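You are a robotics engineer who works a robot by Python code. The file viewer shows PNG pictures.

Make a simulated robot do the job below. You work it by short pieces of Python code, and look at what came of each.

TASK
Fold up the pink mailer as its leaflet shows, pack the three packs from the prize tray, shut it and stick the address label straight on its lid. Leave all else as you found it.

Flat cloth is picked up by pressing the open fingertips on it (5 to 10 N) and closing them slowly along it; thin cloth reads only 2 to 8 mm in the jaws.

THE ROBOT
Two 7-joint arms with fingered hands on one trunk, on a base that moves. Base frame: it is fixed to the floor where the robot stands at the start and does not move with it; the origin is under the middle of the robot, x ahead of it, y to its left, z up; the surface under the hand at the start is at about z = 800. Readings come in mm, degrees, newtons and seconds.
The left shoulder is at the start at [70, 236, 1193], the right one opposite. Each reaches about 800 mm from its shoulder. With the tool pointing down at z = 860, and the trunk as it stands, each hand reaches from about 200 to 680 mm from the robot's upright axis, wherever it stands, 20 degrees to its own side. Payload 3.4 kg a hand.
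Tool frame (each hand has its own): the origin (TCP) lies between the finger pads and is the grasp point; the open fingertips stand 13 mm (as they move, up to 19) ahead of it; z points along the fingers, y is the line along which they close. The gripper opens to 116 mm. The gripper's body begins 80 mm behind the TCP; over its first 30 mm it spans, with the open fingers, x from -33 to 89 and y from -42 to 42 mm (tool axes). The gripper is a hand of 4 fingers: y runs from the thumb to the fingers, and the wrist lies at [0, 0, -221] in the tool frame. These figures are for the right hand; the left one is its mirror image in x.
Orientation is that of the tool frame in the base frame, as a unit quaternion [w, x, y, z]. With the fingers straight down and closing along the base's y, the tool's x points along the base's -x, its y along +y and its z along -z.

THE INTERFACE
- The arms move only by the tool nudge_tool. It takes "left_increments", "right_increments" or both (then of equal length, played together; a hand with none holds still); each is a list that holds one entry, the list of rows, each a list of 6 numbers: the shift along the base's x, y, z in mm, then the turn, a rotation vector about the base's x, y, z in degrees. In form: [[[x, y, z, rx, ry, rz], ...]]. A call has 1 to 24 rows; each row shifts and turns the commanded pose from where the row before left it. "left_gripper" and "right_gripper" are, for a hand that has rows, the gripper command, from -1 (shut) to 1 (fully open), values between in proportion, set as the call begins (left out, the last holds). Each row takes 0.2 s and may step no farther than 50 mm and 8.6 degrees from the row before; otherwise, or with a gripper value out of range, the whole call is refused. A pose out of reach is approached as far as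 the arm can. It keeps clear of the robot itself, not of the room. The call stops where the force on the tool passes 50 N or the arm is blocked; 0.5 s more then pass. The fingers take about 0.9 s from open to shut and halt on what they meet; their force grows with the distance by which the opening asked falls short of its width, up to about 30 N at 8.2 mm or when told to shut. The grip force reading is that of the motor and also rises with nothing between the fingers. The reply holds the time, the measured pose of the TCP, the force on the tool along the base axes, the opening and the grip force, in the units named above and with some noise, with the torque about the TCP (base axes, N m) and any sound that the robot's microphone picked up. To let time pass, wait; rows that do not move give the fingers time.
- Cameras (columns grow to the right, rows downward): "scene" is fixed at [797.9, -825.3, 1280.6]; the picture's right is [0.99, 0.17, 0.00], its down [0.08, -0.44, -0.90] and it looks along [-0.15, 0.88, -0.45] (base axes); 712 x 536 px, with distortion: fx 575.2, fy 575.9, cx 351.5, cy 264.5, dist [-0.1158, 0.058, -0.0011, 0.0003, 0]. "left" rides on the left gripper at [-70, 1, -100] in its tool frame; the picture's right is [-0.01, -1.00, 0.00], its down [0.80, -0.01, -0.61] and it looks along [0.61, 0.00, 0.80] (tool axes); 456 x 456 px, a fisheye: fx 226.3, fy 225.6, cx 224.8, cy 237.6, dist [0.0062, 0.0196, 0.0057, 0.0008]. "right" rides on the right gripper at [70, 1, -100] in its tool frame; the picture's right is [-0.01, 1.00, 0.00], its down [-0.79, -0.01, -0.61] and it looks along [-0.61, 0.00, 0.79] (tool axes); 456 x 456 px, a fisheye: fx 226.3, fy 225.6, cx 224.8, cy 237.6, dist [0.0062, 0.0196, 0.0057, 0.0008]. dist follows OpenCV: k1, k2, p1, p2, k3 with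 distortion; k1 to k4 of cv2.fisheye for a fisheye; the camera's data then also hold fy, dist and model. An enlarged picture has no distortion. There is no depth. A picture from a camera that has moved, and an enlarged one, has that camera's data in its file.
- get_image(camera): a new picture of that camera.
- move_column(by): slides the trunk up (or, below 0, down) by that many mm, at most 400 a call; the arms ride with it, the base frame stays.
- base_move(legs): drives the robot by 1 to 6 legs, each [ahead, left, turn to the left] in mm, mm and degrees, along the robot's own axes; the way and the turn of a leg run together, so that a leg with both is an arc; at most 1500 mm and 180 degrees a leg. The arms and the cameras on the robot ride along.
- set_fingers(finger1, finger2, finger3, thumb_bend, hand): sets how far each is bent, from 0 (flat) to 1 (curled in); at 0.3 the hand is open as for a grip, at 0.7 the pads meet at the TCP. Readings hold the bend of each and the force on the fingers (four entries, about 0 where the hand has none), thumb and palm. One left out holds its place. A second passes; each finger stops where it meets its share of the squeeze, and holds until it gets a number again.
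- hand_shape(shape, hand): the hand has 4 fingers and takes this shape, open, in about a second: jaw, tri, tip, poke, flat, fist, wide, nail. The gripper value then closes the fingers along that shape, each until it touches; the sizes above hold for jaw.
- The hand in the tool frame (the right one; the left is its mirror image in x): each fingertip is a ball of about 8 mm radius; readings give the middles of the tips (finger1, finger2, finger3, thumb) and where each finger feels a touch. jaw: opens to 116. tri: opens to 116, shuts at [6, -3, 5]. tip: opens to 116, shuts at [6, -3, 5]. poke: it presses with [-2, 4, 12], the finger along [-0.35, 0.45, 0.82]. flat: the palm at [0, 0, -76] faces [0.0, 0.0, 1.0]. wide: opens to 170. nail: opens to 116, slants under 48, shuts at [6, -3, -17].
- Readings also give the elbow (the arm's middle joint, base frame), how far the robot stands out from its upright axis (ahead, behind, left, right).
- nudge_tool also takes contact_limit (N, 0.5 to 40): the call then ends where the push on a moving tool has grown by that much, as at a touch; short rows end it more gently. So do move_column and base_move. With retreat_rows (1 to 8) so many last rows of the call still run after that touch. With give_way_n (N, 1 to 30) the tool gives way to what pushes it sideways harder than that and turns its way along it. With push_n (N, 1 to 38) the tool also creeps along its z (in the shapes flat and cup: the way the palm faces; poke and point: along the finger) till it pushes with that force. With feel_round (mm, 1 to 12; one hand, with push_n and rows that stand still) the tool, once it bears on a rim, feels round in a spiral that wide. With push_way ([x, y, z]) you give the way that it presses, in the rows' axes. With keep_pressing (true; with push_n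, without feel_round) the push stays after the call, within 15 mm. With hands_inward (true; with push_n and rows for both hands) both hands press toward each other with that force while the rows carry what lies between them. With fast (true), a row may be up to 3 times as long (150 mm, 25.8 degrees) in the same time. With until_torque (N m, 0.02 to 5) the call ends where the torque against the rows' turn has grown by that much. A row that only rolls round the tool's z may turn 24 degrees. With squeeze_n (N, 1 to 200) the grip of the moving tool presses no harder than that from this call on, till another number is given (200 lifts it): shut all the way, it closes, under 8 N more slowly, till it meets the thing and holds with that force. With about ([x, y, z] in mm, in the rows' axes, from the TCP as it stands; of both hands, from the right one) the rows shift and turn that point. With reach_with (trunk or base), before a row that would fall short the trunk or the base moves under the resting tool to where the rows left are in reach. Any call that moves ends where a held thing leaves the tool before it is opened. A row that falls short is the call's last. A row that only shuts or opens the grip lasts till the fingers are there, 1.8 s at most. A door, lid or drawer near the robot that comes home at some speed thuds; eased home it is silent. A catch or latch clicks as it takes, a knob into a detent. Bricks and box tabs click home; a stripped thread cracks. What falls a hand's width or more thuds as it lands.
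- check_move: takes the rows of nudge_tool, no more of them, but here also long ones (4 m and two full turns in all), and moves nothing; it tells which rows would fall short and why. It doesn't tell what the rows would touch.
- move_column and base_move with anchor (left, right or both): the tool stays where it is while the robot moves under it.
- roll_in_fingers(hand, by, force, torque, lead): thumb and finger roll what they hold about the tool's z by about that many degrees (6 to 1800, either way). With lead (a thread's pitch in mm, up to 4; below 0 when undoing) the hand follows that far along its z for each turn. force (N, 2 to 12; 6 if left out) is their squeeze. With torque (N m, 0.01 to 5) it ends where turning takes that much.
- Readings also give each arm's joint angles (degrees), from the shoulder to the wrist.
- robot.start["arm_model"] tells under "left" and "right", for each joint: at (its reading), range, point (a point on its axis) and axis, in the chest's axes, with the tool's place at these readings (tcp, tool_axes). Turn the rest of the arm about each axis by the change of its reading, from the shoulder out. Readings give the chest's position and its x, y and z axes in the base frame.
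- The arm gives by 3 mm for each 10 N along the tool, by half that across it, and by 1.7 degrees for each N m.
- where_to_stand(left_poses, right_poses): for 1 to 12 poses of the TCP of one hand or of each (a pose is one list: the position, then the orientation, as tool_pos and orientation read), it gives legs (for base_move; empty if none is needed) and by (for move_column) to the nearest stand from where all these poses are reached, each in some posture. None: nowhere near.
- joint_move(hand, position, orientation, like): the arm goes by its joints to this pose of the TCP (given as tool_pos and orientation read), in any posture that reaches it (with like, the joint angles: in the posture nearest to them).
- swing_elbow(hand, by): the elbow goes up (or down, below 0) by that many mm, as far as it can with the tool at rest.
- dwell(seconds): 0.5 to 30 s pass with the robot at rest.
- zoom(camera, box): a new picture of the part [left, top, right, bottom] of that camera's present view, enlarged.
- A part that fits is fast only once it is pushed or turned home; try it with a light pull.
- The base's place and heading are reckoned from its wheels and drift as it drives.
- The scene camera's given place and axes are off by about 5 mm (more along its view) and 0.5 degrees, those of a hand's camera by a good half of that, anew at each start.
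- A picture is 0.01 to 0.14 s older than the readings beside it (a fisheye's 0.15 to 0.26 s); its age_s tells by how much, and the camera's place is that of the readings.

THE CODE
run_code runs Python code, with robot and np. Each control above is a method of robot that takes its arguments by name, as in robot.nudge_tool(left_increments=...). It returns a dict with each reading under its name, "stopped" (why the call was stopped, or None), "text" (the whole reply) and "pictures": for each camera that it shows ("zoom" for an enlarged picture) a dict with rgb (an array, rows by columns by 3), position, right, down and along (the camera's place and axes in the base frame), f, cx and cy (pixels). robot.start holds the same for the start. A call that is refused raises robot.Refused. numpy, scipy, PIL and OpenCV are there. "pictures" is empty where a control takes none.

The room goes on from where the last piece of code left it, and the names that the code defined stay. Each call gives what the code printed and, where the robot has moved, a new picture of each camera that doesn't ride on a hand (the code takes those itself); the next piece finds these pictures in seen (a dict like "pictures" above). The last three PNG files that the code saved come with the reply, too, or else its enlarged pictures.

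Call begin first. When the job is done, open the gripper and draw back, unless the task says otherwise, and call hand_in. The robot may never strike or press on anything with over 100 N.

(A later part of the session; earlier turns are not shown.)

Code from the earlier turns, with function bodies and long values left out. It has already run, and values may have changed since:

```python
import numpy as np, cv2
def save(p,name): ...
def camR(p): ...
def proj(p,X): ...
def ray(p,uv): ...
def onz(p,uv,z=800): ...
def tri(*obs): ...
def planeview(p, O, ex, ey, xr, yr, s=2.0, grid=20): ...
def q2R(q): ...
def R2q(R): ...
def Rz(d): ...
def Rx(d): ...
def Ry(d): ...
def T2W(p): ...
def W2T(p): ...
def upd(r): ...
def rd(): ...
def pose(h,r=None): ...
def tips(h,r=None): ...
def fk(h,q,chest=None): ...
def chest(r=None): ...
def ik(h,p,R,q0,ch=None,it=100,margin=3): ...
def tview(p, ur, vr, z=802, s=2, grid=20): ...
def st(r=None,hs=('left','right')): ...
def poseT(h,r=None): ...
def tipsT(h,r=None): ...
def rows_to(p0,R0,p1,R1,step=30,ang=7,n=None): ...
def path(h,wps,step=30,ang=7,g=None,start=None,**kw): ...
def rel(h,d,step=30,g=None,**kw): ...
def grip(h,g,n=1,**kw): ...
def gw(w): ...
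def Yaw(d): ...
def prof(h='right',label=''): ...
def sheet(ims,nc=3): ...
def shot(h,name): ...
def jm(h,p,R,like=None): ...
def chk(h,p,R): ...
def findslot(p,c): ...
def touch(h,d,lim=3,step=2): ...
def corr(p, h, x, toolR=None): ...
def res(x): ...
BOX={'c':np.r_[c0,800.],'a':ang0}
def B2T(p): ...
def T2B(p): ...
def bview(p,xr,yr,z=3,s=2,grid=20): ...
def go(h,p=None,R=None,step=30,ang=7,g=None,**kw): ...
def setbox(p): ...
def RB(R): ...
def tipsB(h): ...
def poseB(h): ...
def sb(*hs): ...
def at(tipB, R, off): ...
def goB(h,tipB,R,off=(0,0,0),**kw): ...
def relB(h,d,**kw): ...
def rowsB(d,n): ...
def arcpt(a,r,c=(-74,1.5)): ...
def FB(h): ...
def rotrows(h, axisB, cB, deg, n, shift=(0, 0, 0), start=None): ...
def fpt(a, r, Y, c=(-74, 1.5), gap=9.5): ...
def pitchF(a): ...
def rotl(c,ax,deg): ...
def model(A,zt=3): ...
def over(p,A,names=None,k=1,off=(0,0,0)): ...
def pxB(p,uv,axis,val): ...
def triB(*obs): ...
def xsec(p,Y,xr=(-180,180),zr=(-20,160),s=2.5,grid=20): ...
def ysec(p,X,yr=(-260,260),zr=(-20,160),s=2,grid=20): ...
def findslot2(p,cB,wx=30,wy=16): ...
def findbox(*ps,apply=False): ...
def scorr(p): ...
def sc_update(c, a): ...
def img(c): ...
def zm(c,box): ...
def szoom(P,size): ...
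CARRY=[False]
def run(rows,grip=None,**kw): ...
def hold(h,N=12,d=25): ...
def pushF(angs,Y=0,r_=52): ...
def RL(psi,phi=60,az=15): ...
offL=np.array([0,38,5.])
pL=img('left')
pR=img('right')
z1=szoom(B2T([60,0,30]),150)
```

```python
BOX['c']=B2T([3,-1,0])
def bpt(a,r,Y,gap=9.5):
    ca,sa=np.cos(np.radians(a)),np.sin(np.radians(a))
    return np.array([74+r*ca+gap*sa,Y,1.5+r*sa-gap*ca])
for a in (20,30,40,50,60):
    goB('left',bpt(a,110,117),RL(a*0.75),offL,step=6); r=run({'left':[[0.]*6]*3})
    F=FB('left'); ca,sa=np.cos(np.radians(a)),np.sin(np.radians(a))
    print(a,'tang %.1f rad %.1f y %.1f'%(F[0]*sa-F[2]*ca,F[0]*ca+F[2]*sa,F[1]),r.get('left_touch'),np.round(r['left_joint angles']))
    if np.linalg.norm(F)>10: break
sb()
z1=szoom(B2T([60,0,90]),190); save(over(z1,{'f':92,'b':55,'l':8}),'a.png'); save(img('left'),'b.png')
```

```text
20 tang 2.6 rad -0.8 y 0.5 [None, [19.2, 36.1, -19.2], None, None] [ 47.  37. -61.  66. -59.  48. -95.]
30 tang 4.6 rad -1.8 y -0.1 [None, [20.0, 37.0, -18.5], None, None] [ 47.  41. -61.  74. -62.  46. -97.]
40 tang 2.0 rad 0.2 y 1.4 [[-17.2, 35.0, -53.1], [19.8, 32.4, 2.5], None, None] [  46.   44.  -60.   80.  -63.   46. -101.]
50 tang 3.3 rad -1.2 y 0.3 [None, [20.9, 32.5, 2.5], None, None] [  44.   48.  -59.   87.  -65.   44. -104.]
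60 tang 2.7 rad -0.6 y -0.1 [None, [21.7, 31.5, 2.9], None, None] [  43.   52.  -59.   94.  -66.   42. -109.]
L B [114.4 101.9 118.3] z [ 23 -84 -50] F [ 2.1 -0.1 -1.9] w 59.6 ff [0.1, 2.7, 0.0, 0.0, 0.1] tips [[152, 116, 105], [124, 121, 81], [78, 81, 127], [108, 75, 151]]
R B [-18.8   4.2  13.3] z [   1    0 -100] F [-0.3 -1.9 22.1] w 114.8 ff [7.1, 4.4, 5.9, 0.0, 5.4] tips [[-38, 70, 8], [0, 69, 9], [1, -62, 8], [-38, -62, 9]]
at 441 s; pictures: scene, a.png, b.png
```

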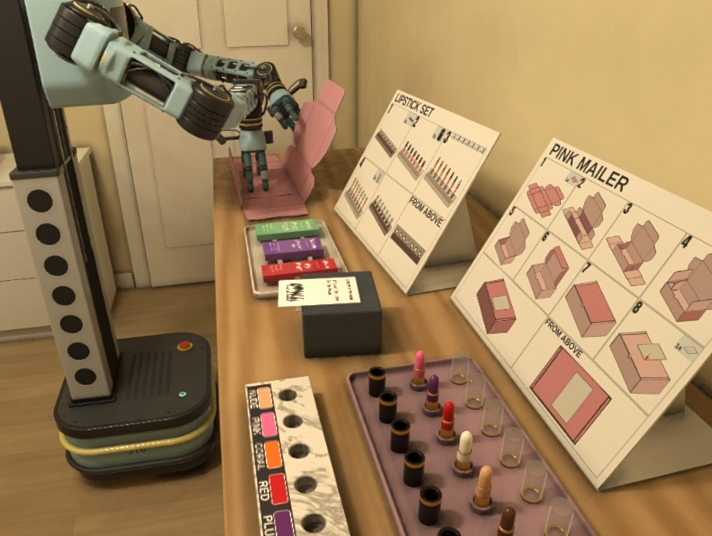

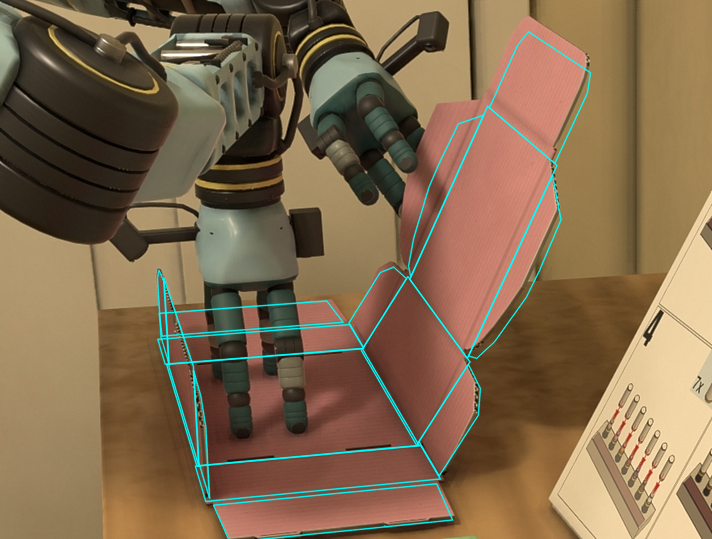

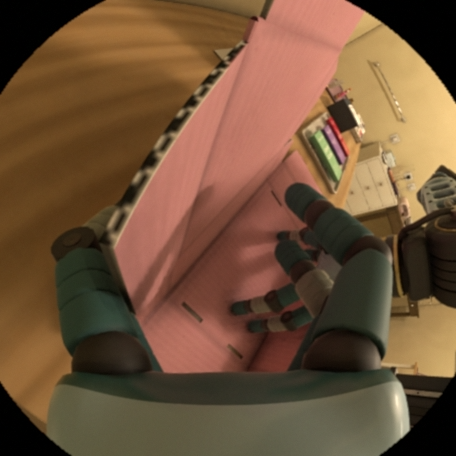

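```python
def pushB(angs,Y=117,r_=110,psi=lambda a:min(a*0.9,100)):
    for a in angs:
        goB('left',bpt(a,r_,Y),RL(psi(a)),offL,step=6); r=run({'left':[[0.]*6]*3})
        F=FB('left'); ca,sa=np.cos(np.radians(a)),np.sin(np.radians(a))
        print(a,'tang %.1f rad %.1f y %.1f'%(F[0]*sa-F[2]*ca,F[0]*ca+F[2]*sa,F[1]),r.get('left_touch'),np.round(r['left_joint angles']))
        if np.linalg.norm(F)>10: break
pushB((70,80,90,97)); sb()
z1=szoom(B2T([60,0,110]),190); save(over(z1,{'f':92,'b':92,'l':9}),'a.png')
pushB((80,65,52))
z1=szoom(B2T([60,0,110]),190); save(over(z1,{'f':92,'b':57,'l':-2}),'b.png')
```

```text
70 tang 2.9 rad 0.9 y 1.3 [[-19.9, 30.8, -60.6], [20.1, 31.0, 4.2], None, None] [  38.   56.  -56.  101.  -68.   40. -124.]
80 tang 1.7 rad -0.6 y 2.0 [[-19.8, 25.3, -65.8], [19.9, 32.1, 4.1], None, None] [  35.   59.  -55.  106.  -69.   39. -132.]
90 tang 2.3 rad -0.9 y 0.8 [None, [20.5, 30.9, 4.9], None, None] [  32.   62.  -54.  110.  -70.   36. -140.]
97 tang 1.4 rad -0.5 y -0.8 [None, [20.7, 30.9, 4.8], None, None] [  29.   65.  -53.  114.  -70.   34. -147.]
L B [ 31.6 111.1 116.6] z [ 23 -84 -50] F [ 1.4 -0.8 -0.3] w 59.7 ff [0.1, 1.6, 0.2, 0.0, 0.0] tips [[73, 110, 130], [66, 128, 97], [-7, 105, 99], [-1, 87, 132]]
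R B [-18.9   4.7  13.5] z [   0    0 -100] F [-0.1 -0.9 22.6] w 115.7 ff [6.9, 4.2, 3.9, 0.1, 7.9] tips [[-37, 71, 8], [0, 71, 10], [0, -61, 9], [-37, -62, 8]]
80 tang 0.9 rad 0.9 y -0.2 [[-19.8, 25.5, -65.8], None, None, None] [  35.   59.  -55.  105.  -69.   39. -132.]
65 tang 1.0 rad 0.6 y 0.7 [[-19.2, 25.1, -67.2], None, None, None] [  39.   54.  -56.   97.  -68.   42. -120.]
52 tang 1.3 rad 1.2 y -0.3 None [  43.   49.  -59.   89.  -65.   44. -114.]
at 460 s; pictures: scene, a.png, b.png
```

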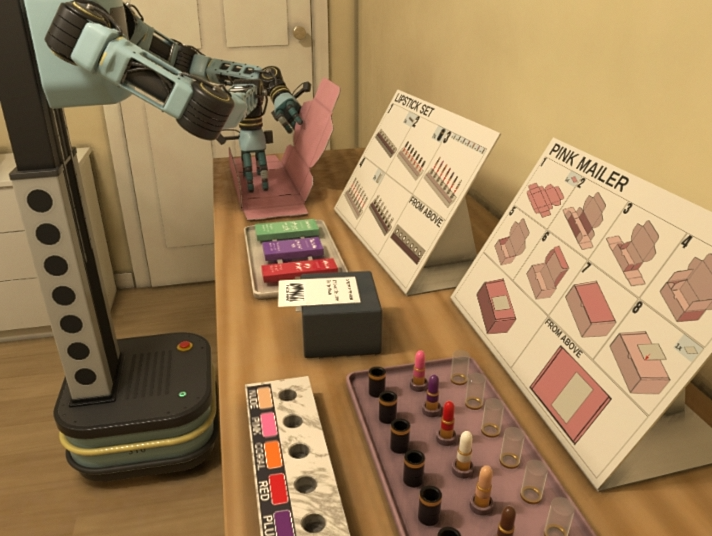

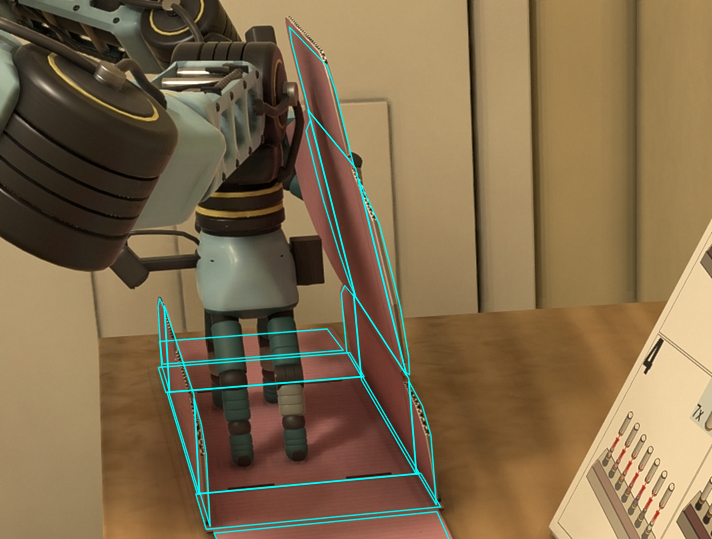

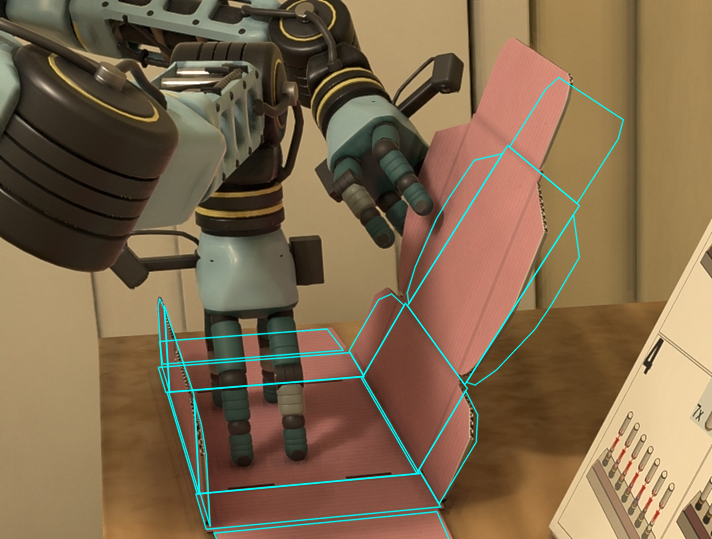

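```python
goB('left',bpt(42,110,125),RL(45),offL,step=8); rd(); sb('left')
relB('right',[0,0,95]); goB('right',[0,-224,110],Yaw(90),g=gw(108)); goB('right',[0,-224,26],Yaw(90)); hold('right',22); sb()
z1=szoom(B2T([60,0,110]),190); save(over(z1,{'f':92,'b':56,'l':-2}),'a.png'); save(img('right'),'b.png')
findbox(img('right'))
```

```text
L B [140.9 108.6  93.5] z [ 23 -83 -50] F [-1.   0.   0.1] w 60.3 ff [0.1, 0.0, 0.0, 0.1, 0.2] tips [[180, 122, 79], [150, 127, 56], [105, 87, 102], [135, 81, 126]]
STOP: stopped in row 8 (right hand): the force on the tool changed by as muc
L B [140.  108.4  93.6] z [ 23 -83 -50] F [-0.5 -0.9 -0.5] w 60.4 ff [0.0, 0.0, 0.0, 0.0, 0.0] tips [[179, 122, 79], [149, 127, 57], [104, 87, 103], [134, 81, 126]]
R B [   0.3 -223.2   12.6] z [   0    0 -100] F [-2.  -4.1 23.1] w 108.7 ff [8.7, 4.4, 8.2, 0.1, 2.2] tips [[-63, -242, 8], [-63, -204, 8], [63, -205, 8], [62, -241, 8]]
box shift [-1.6 -0. ] 0.31 n 2 res 3.1
at 472 s; pictures: scene, a.png, b.png
```

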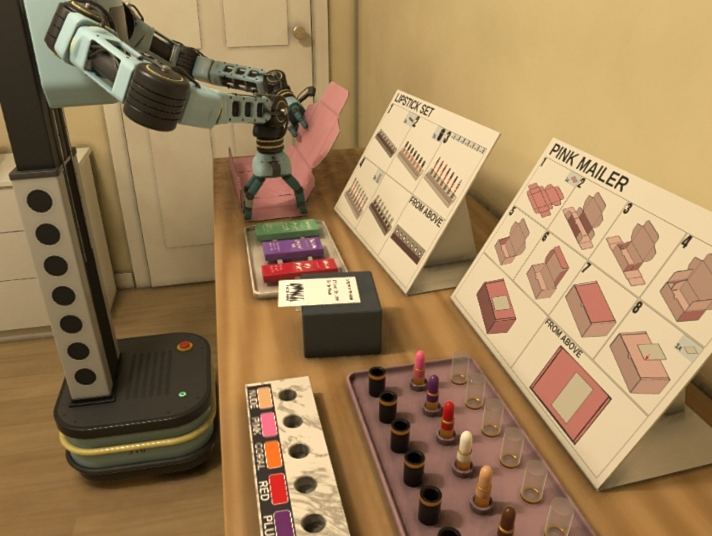

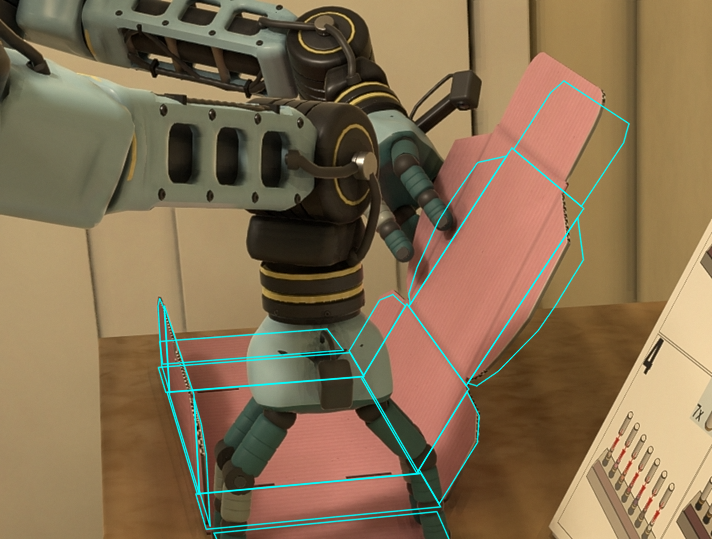

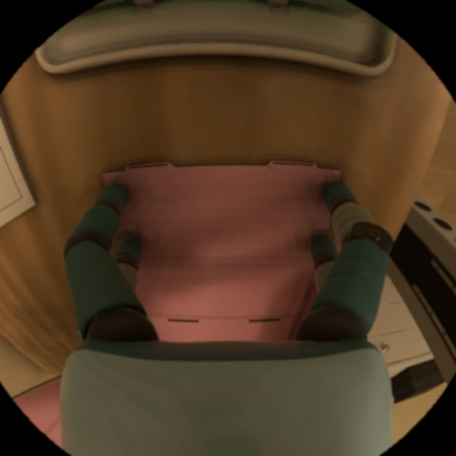

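```python
offL=np.array([0,32,5.])
goB('left',bpt(42,110,120),RL(45),offL,step=8,g=gw(48))
ps_=lambda a:min(a*0.9,97)
pushB((60,80,95,105,113,120),psi=ps_); sb()
z1=szoom(B2T([20,0,90]),170); save(over(z1,{'f':92,'b':120,'l':12}),'a.png'); save(over(img('left'),{'f':92,'b':120,'l':12},names=['base','b','ebL','sL'],k=2),'b.png')
```

```text
60 tang 1.1 rad -0.3 y 0.1 [[-19.5, 30.7, -54.2], None, None, None] [  41.   51.  -57.   92.  -66.   43. -120.]
80 tang 1.4 rad -1.0 y -0.1 [None, [19.9, 26.0, 2.9], None, None] [  36.   59.  -55.  104.  -68.   39. -133.]
95 tang 1.9 rad -0.1 y 0.8 [None, [19.9, 25.6, 5.4], None, None] [  31.   63.  -53.  111.  -70.   36. -146.]
105 tang 2.0 rad -0.3 y 0.5 [None, [20.9, 25.0, 4.4], None, None] [  26.   66.  -52.  114.  -69.   33. -156.]
113 tang 1.2 rad -1.5 y 0.5 [None, [20.5, 26.3, 6.2], None, None] [  24.   67.  -52.  116.  -68.   32. -160.]
120 tang 2.1 rad -1.3 y 1.1 [None, [21.2, 25.9, 6.0], None, None] [  22.   69.  -52.  119.  -70.   30. -159.]
L B [ -6.5 113.8 102.2] z [ 22 -84 -50] F [ 2.5  1.1 -0.1] w 47.8 ff [0.1, 1.8, 0.0, 0.0, 0.1] tips [[26, 106, 119], [25, 125, 87], [-37, 115, 80], [-36, 94, 112]]
R B [   0.1 -222.9   13.6] z [   0   -1 -100] F [-1.8 -2.6 20.5] w 108.5 ff [4.6, 7.1, 2.9, 0.0, 6.7] tips [[-62, -242, 9], [-62, -205, 8], [62, -203, 9], [62, -241, 9]]
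at 487 s; pictures: scene, a.png, b.png
```

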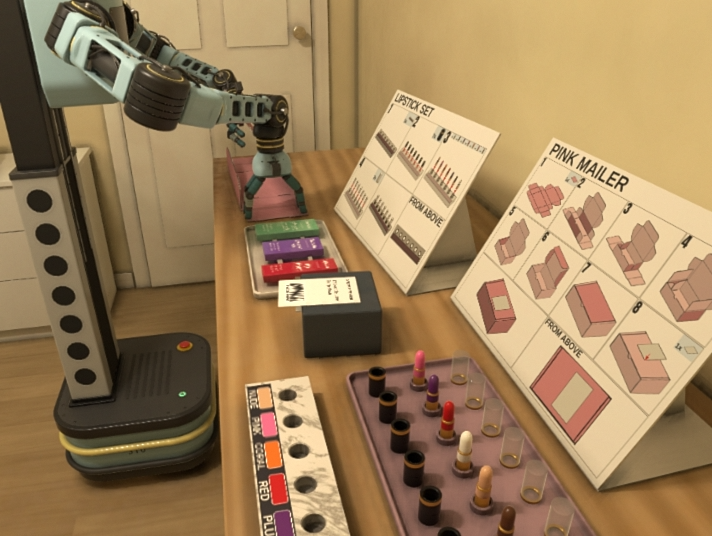

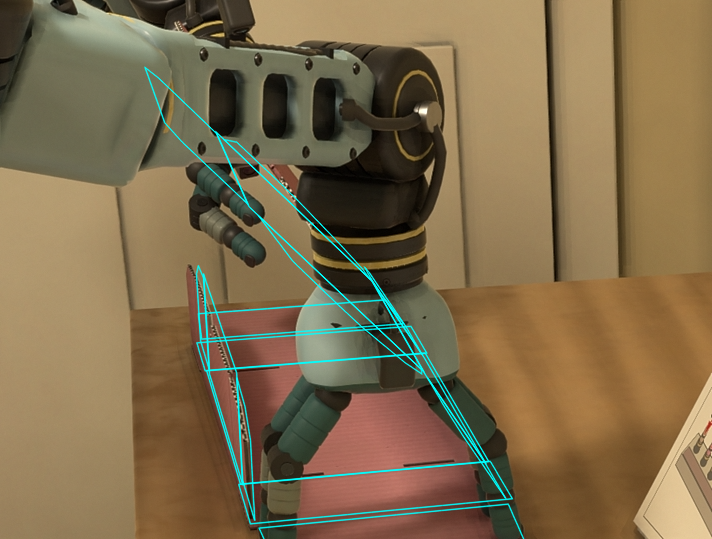

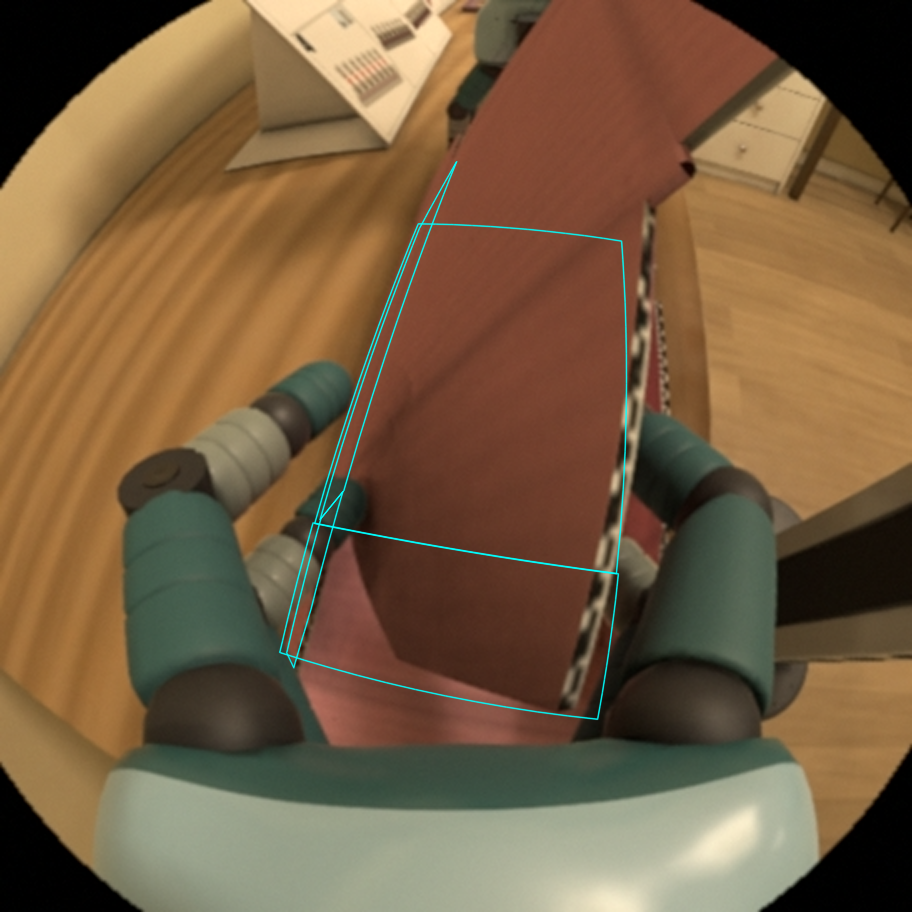

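```python
pushB((126,131),psi=ps_); sb()
pushB((115,98,82,72),psi=ps_); 
relB('left',[10,70,25]); sb('left')
relB('right',[0,0,90]); goB('right',[-150,-260,180],Yaw(90)); rd()
z1=szoom(B2T([20,0,90]),170); findbox(z1); findbox(img('right'));  save(over(z1,{'f':92,'b':88,'l':6}),'a.png'); save(xsec(z1,-181,(-140,160),(-20,200)),'c.png'); save(np.hstack([img('left')['rgb'],img('right')['rgb']]),'b.png')
```

```text
126 tang 1.7 rad 0.6 y 0.2 [None, [21.5, 27.2, 6.5], None, [-18.1, -21.8, -69.6]] [  20.   70.  -53.  120.  -70.   27. -160.]
131 tang 3.4 rad -0.5 y -0.1 [None, [21.0, 28.2, 6.2], None, [-17.1, -25.9, -65.4]] [  18.   71.  -52.  121.  -68.   27. -163.]
L B [-21.9 115.7  91.9] z [ 22 -84 -50] F [ 2.9 -0.1  1.9] w 48.5 ff [0.0, 4.1, 0.0, 0.0, 1.8] tips [[10, 108, 109], [11, 127, 76], [-52, 117, 70], [-52, 96, 102]]
R B [   0.2 -222.8   13.4] z [   0    0 -100] F [-2.7 -1.8 21.2] w 107.1 ff [6.5, 5.0, 6.3, 0.0, 3.3] tips [[-62, -242, 8], [-62, -204, 9], [62, -203, 8], [63, -242, 9]]
115 tang 1.3 rad 0.5 y 0.1 [None, [20.8, 26.3, 5.9], None, None] [  23.   68.  -52.  117.  -70.   31. -159.]
98 tang 0.3 rad -0.7 y 0.1 None [  28.   64.  -52.  112.  -70.   36. -149.]
82 tang 0.1 rad -0.2 y -0.3 None [  34.   58.  -53.  105.  -69.   40. -135.]
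72 tang -0.5 rad 0.2 y 1.0 [None, None, None, [-21.8, -26.3, 5.9]] [  39.   56.  -56.  100.  -68.   41. -127.]
L B [100.6 176.  144.8] z [ 22 -83 -51] F [-0.3 -0.4  0. ] w 48.0 ff [0.1, 0.1, 0.0, 0.0, 0.3] tips [[138, 180, 145], [118, 193, 116], [65, 166, 139], [85, 151, 169]]
SHORT: ['right hand out of reach, approached as far as the arm can: row 5 (row 5: joint 4 at its end (1 is at the shoulder); short by 6.0 mm and 0.0 degrees)']
!! off target right 32.9 0.4 [386.1 125.3 965. ]
box shift [2.5 3.4] -0.38 n 2 res 0.9
slots [] []
at 506 s; pictures: scene, a.png, c.png, b.png
```

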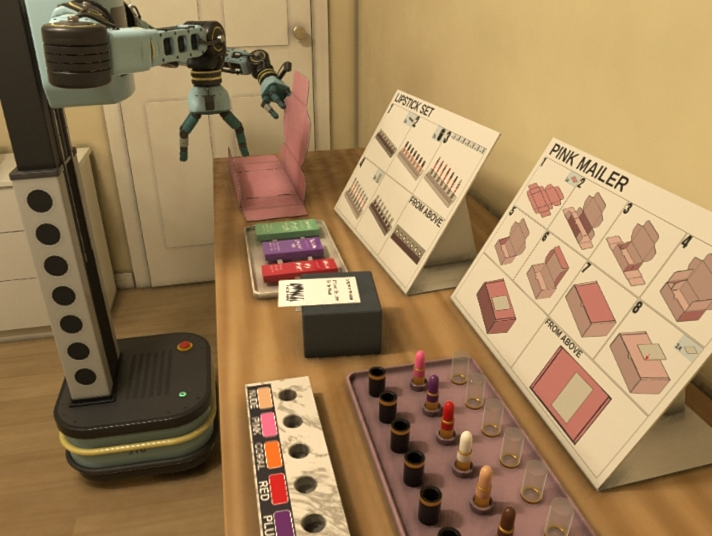

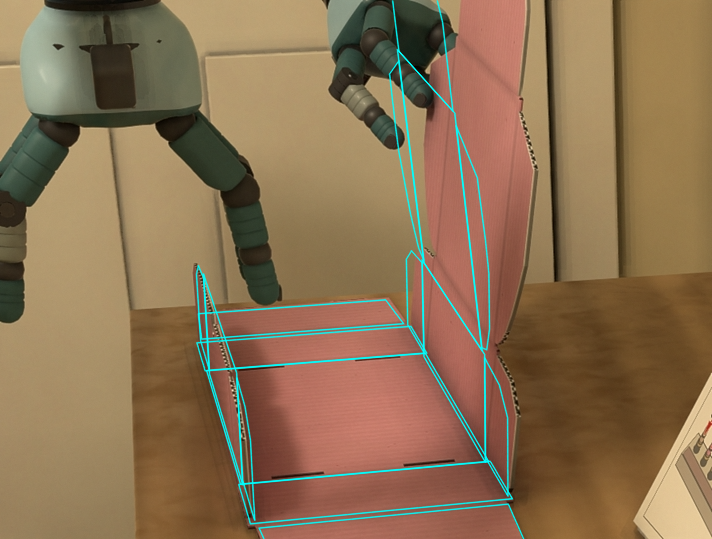

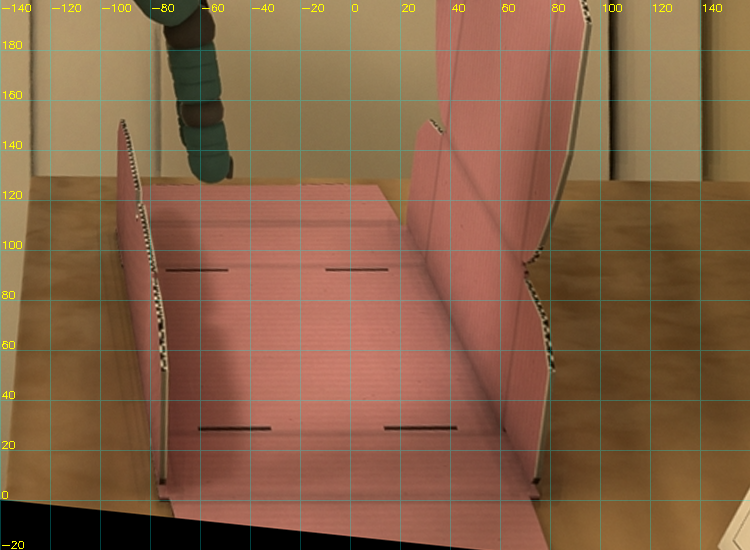

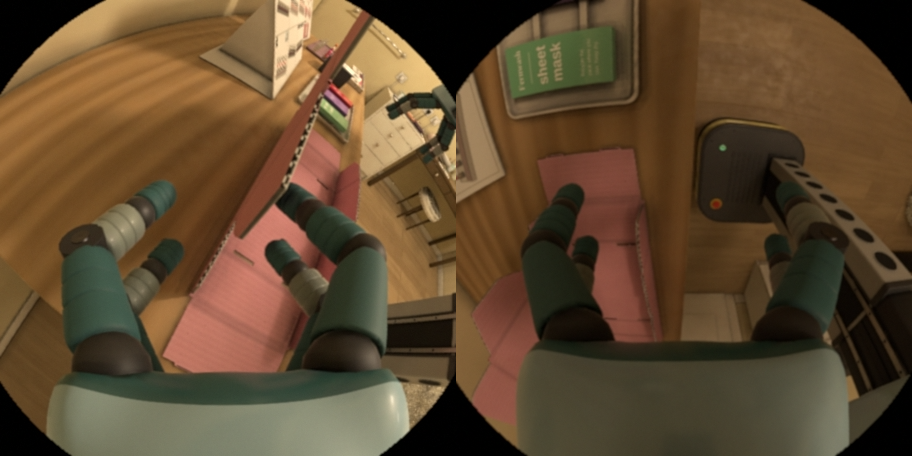

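```python
relB('left',[-25,55,10]); rd()
z1=szoom(B2T([20,0,110]),190); findbox(z1); save(over(z1,{'f':92,'b':90,'l':6}),'a.png'); save(xsec(z1,-181,(-140,160),(-20,200)),'c.png'); save(img('left'),'b.png')
```

```text
box shift [2.8 3.7] -0.41 n 2 res 0.9
at 509 s; pictures: scene, a.png, c.png, b.png
```

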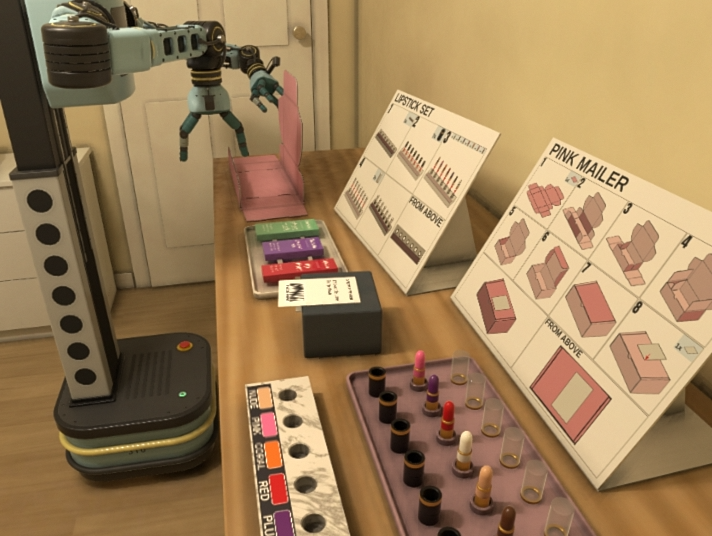

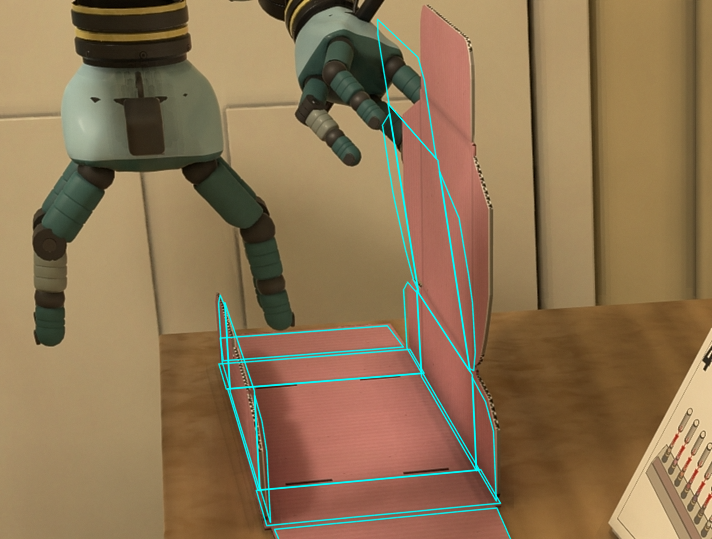

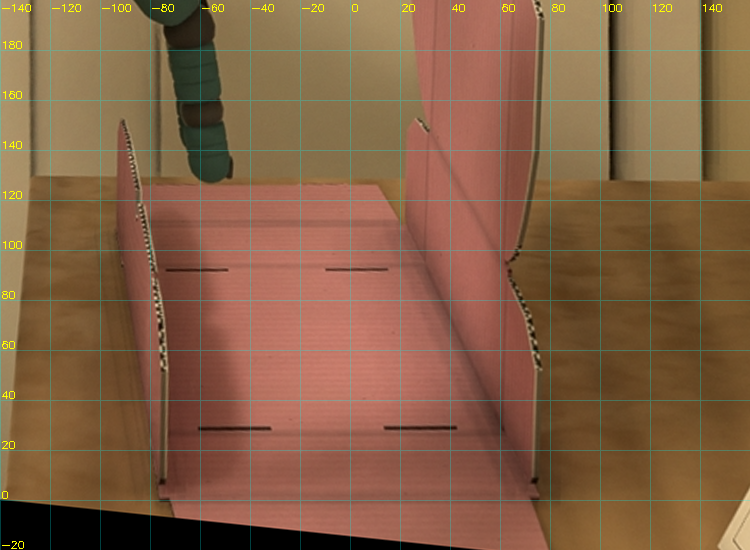

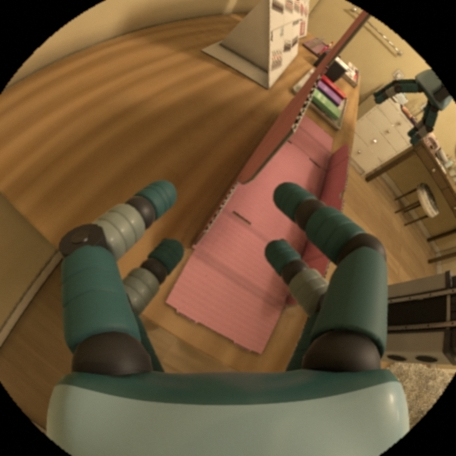

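```python
goB('right',[-10,-200,130],Yaw(45),g=1); goB('right',[-10,-30,120],Yaw(0)); rd(); pR=img('right'); findbox(pR,apply=True)
goB('right',[-10,-30,26],Yaw(0)); hold('right',15); sb('right')
def RE(s,az,phi=55): return Rz(az*s)@Rx(-phi*s)@Yaw(-90)
def ept(e,s,fb,r=48,Z=49,gap=10):
    # leading (upper) fingertip behind an ear; s side, fb +1 back / -1 front
    c,sn=np.cos(np.radians(e)),np.sin(np.radians(e))
    return np.array([fb*(74-r*sn+gap*c),s*(112+r*c+gap*sn),Z])
offE={'left':np.array([-19,0,4.5]),'right':np.array([19,0,4.5])}
goB('left',[100,230,110],RE(1,12),offE['left'],g=-1); st(hs=['left'])
goB('left',[108,200,50],RE(1,12),offE['left']); goB('left',[106,160,49],RE(1,12),offE['left']); rd(); sb('left'); st(hs=['left'])
save(np.hstack([img('left')['rgb'],img('right')['rgb']]),'b.png')
```

```text
slots [(38.4, -109)] [array([  39.2, -105.2])]
STOP: stopped in row 8 (right hand): the force on the tool changed by as muc
R B [ -9.1 -30.3  14. ] z [   0    0 -100] F [-0.9 -2.1 13.2] w 115.5 ff [3.6, 3.1, 4.5, 0.1, 2.9] tips [[-28, 36, 9], [10, 36, 11], [10, -97, 9], [-28, -96, 10]]
L T [588.2 631.8 898.1] z [ 20 -80 -57] y [97 25  0] F [ 0.7 -0.7  1. ] w 0.0 ff [0.0, 0.1, 0.0, 0.0, 0.0, 0.1] q [  32   62  -45   85  -57   61 -172]
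  >> None ['right_touch: [[18.9, 65.9, 10.3], [-18.8, 66.0, 12.0], [-19.5, -66.9, 10.9], [19.3, -66.1, 10.7]]']
L B [105.  176.3  33.8] z [ 17 -80 -57] F [ 0.7  0.7 -0.6] w 0.0 ff [0.1, 0.1, 0.1, 0.0, 0.6] tips [[112, 162, 47], [108, 185, 17], [100, 182, 16], [104, 163, 48]]
L T [597.1 562.1 833.8] z [ 20 -79 -57] y [97 24  0] F [ 0.7  0.7 -0.6] w 0.0 ff [0.1, 0.1, 0.1, 0.0, 0.6, 0.0] q [  25   45  -37   80  -74   59 -169]
  >> None ['left_touch: [-, -, -, [-14.8, -32.5, -17.7]]', 'right_touch: [[19.3, 66.4, 10.5], [-19.7, 66.2, 10.8], [-19.1, -65.8, 11.0], [19.4, -66.2, 11.1]]']
at 524 s; pictures: scene, b.png
```

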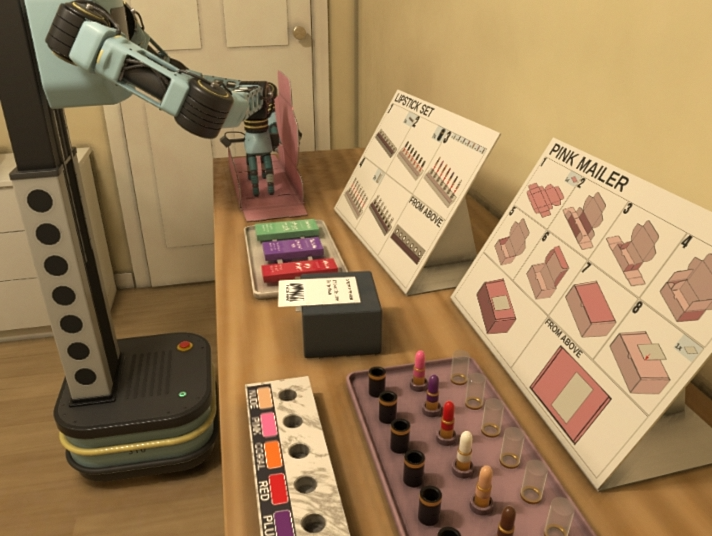

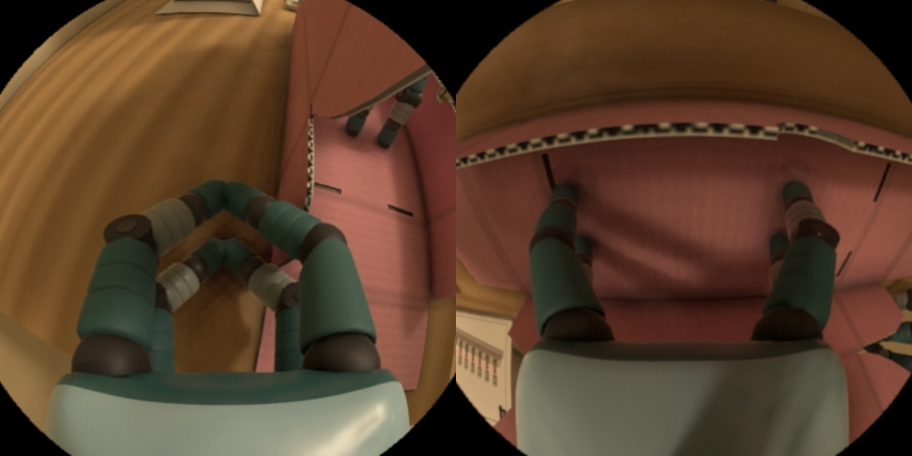

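```python
BOX['c']=B2T([0.5,3.5,0])
def pushE(h,s,fb,angs,azf,**k):
    for e in angs:
        goB(h,ept(e,s,fb,**k),RE(s,azf(e)),offE[h],step=7); r=run({h:[[0.]*6]*2})
        F=FB(h); print(e,F,np.round(tipsB(h)).astype(int).tolist(),np.round(r[h+'_joint angles']))
        if np.linalg.norm(F)>7: print('force!'); break
azb=lambda e: np.interp(e,[0,90,125],[12,22,25])
pushE('left',1,1,(0,25,50,75,100,112,122),azb)
p1=img('left')
pushE('left',1,1,(100,75),azb)
relB('left',[-10,40,0]); rd()
p2=img('left')
A={'f':90,'b':89,'ebL':120}
save(np.hstack([over(p1,A,names=['base','b','ebL'],k=1.5),over(p2,{**A,'ebL':88},names=['base','b','ebL'],k=1.5)]),'b.png')
```

```text
0 [3.7 1.7 0.9] [[89, 159, 49], [84, 182, 19], [76, 180, 18], [80, 160, 50]] [  20.   49.  -36.   87.  -74.   56. -167.]
25 [6.9 2.2 3.1] [[69, 161, 50], [64, 183, 20], [55, 181, 19], [61, 161, 51]] [  15.   54.  -35.   94.  -74.   51. -164.]
force!
100 [ 6.6 13.5  8.8] [[32, 120, 53], [21, 139, 22], [13, 136, 22], [23, 120, 55]] [   8.   58.  -39.  111.  -88.   32. -143.]
force!
at 534 s; pictures: scene, b.png
```

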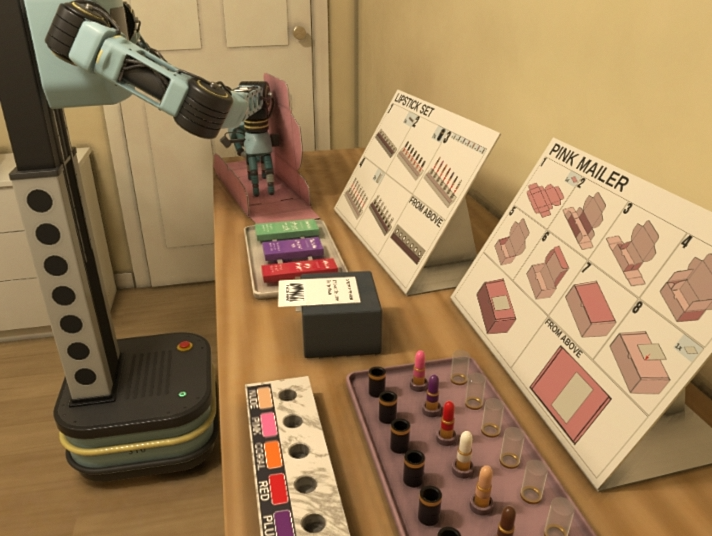

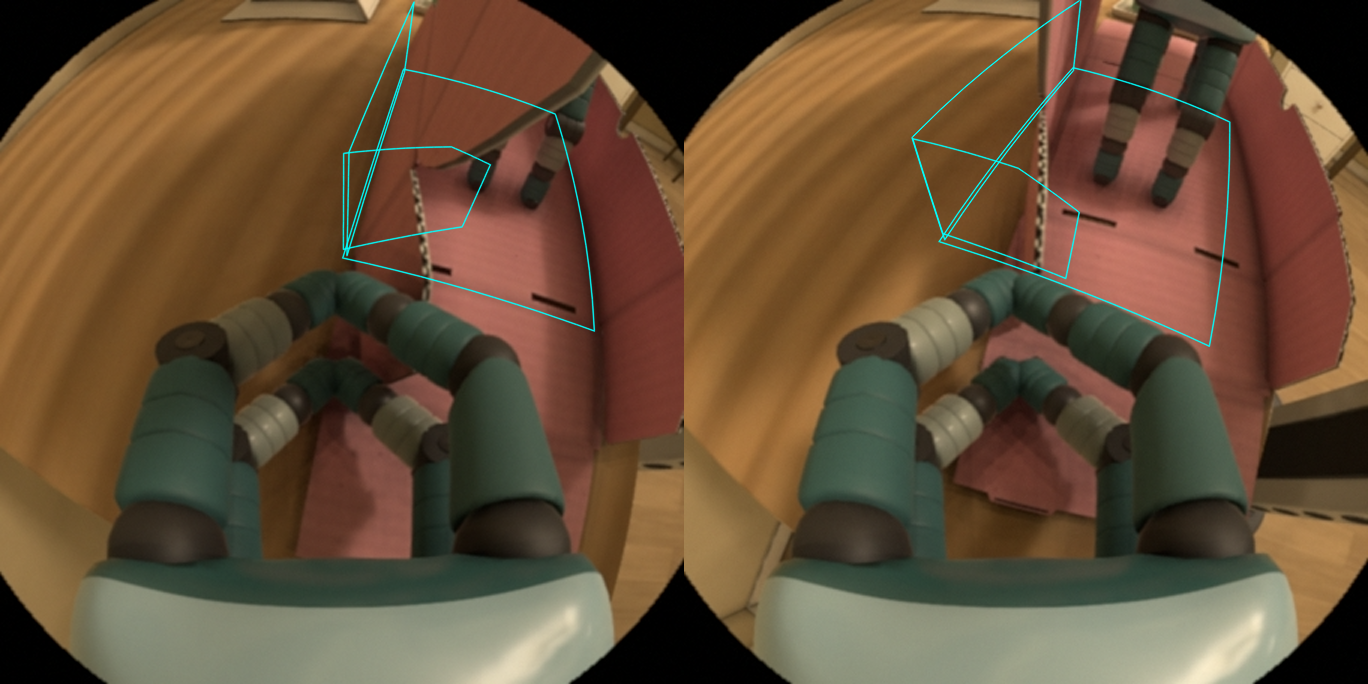

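```python
relB('left',[20,70,50]); rd(); sb()
pL=img('left'); pR=img('right'); z1=szoom(B2T([20,0,60]),190)
save(z1,'a.png'); save(np.hstack([pL['rgb'],pR['rgb']]),'b.png'); save(np.hstack([bview(z1,(-180,200),(-280,280),s=1.3),bview(pL,(-180,200),(-280,280),s=1.3)]),'c.png')
```

```text
L B [ 25.8 234.5  84.1] z [ 32 -76 -57] F [-0.7  0.3 -0.8] w 0.0 ff [0.0, 0.0, 0.0, 0.0, 0.0] tips [[36, 223, 97], [27, 243, 67], [19, 239, 66], [29, 222, 98]]
R B [ -8.6 -32.4  14.1] z [   0    0 -100] F [-1.1 -2.2 15.3] w 114.3 ff [5.6, 2.5, 5.0, 0.1, 2.4] tips [[-27, 34, 9], [10, 34, 9], [11, -99, 9], [-27, -98, 10]]
at 536 s; pictures: scene, a.png, b.png, c.png
```

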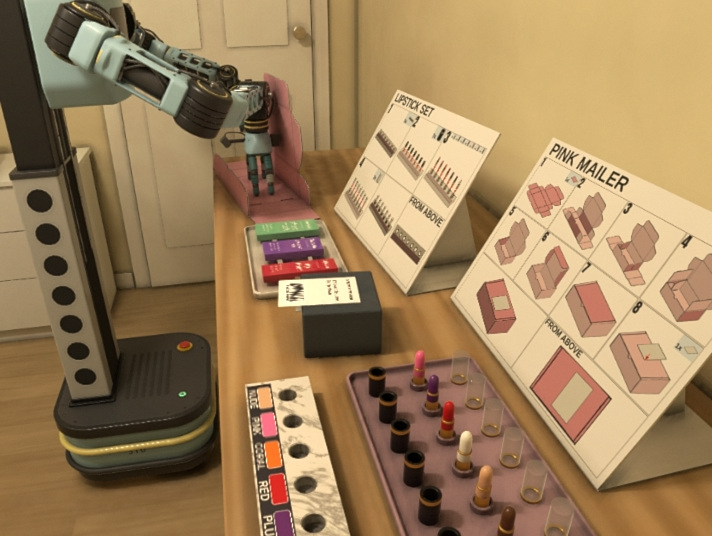

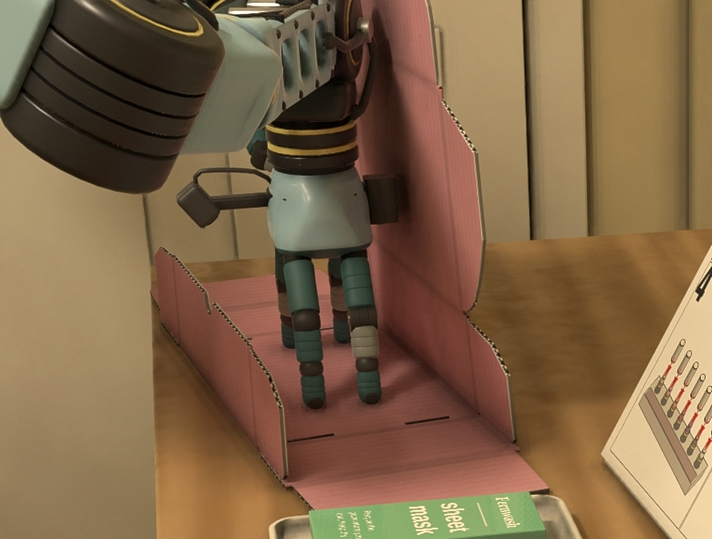

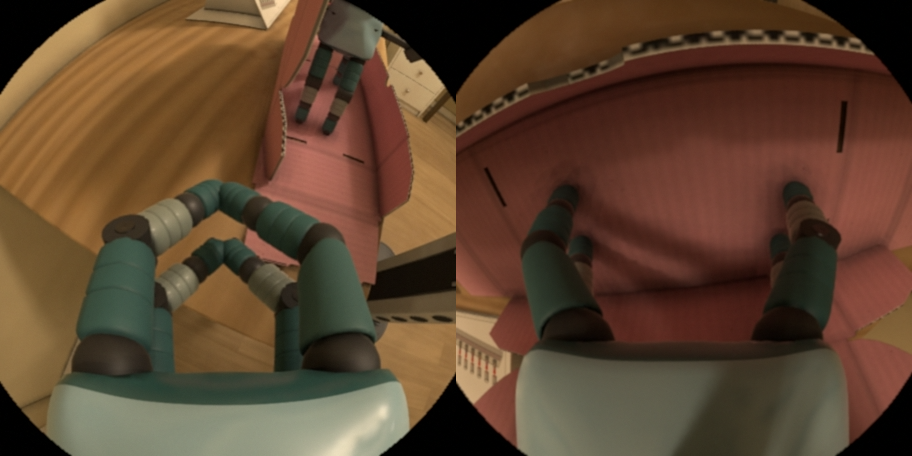

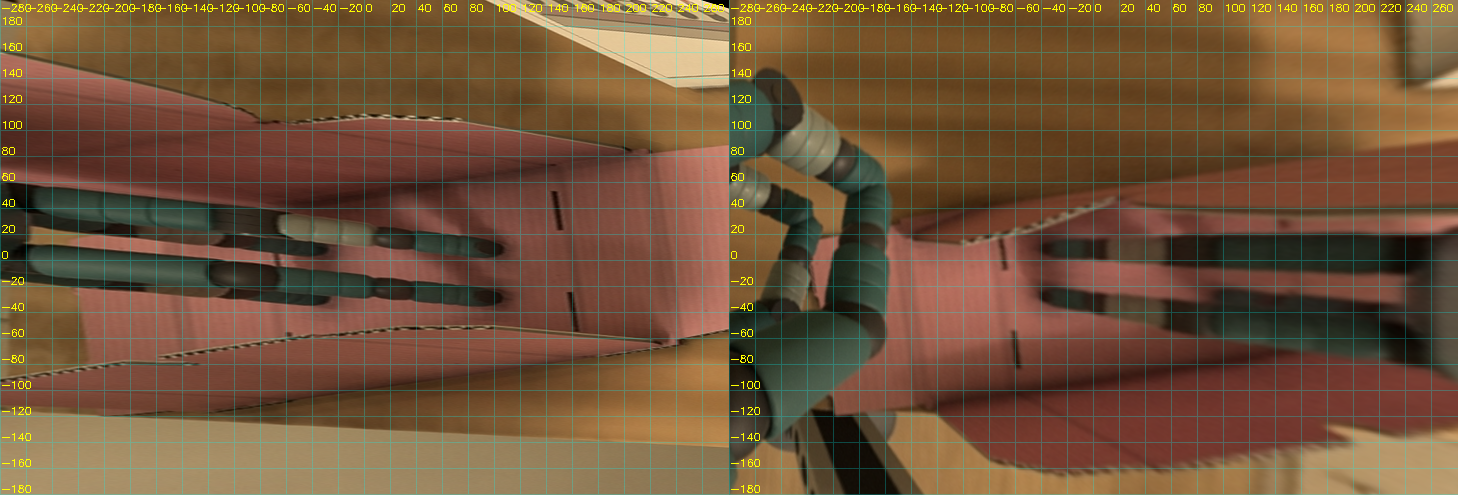

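```python
BOX['c']=B2T([-16,-45,0]); BOX['a']+=8.5
relB('right',[-8,0,100]); goB('right',[-10,0,125],Yaw(0)); rd(); pR=img('right'); findbox(pR,apply=True)
goB('left',[-20,300,160],Rx(-20)@Yaw(-30)); goB('left',[-20,300,160],Rx(-20)@Yaw(90),g=gw(40)); st(hs=['left'])
goB('right',[-72,0,110],Yaw(90),g=gw(40)); rd(); pR=img('right'); findbox(pR,img('left'),apply=True)
save(np.hstack([over(pR,{'f':90,'b':89},k=1.5),over(img('left'),{'f':90,'b':89},k=1.5)]),'b.png')
```

```text
box shift [-2.   1.7] 0.73 n 3 res 2.7
BOX {'c': array([482.2, 341.4, 800. ]), 'a': np.float64(11.305492291028296)}
L T [402.6 632.7 962.3] z [  7 -34 -94] y [-98 -19   0] F [ 0.1 -0.4  0. ] w 40.8 ff [0.0, 0.1, 0.0, 0.0, 0.1, 0.0] q [ -6 134 -14 141 -48  31  32]
box shift [ 0.4 -0.7] -0.4 n 4 res 5.4
BOX {'c': array([482.7, 340.7, 800. ]), 'a': np.float64(10.909029235796602)}
at 550 s; pictures: scene, b.png
```

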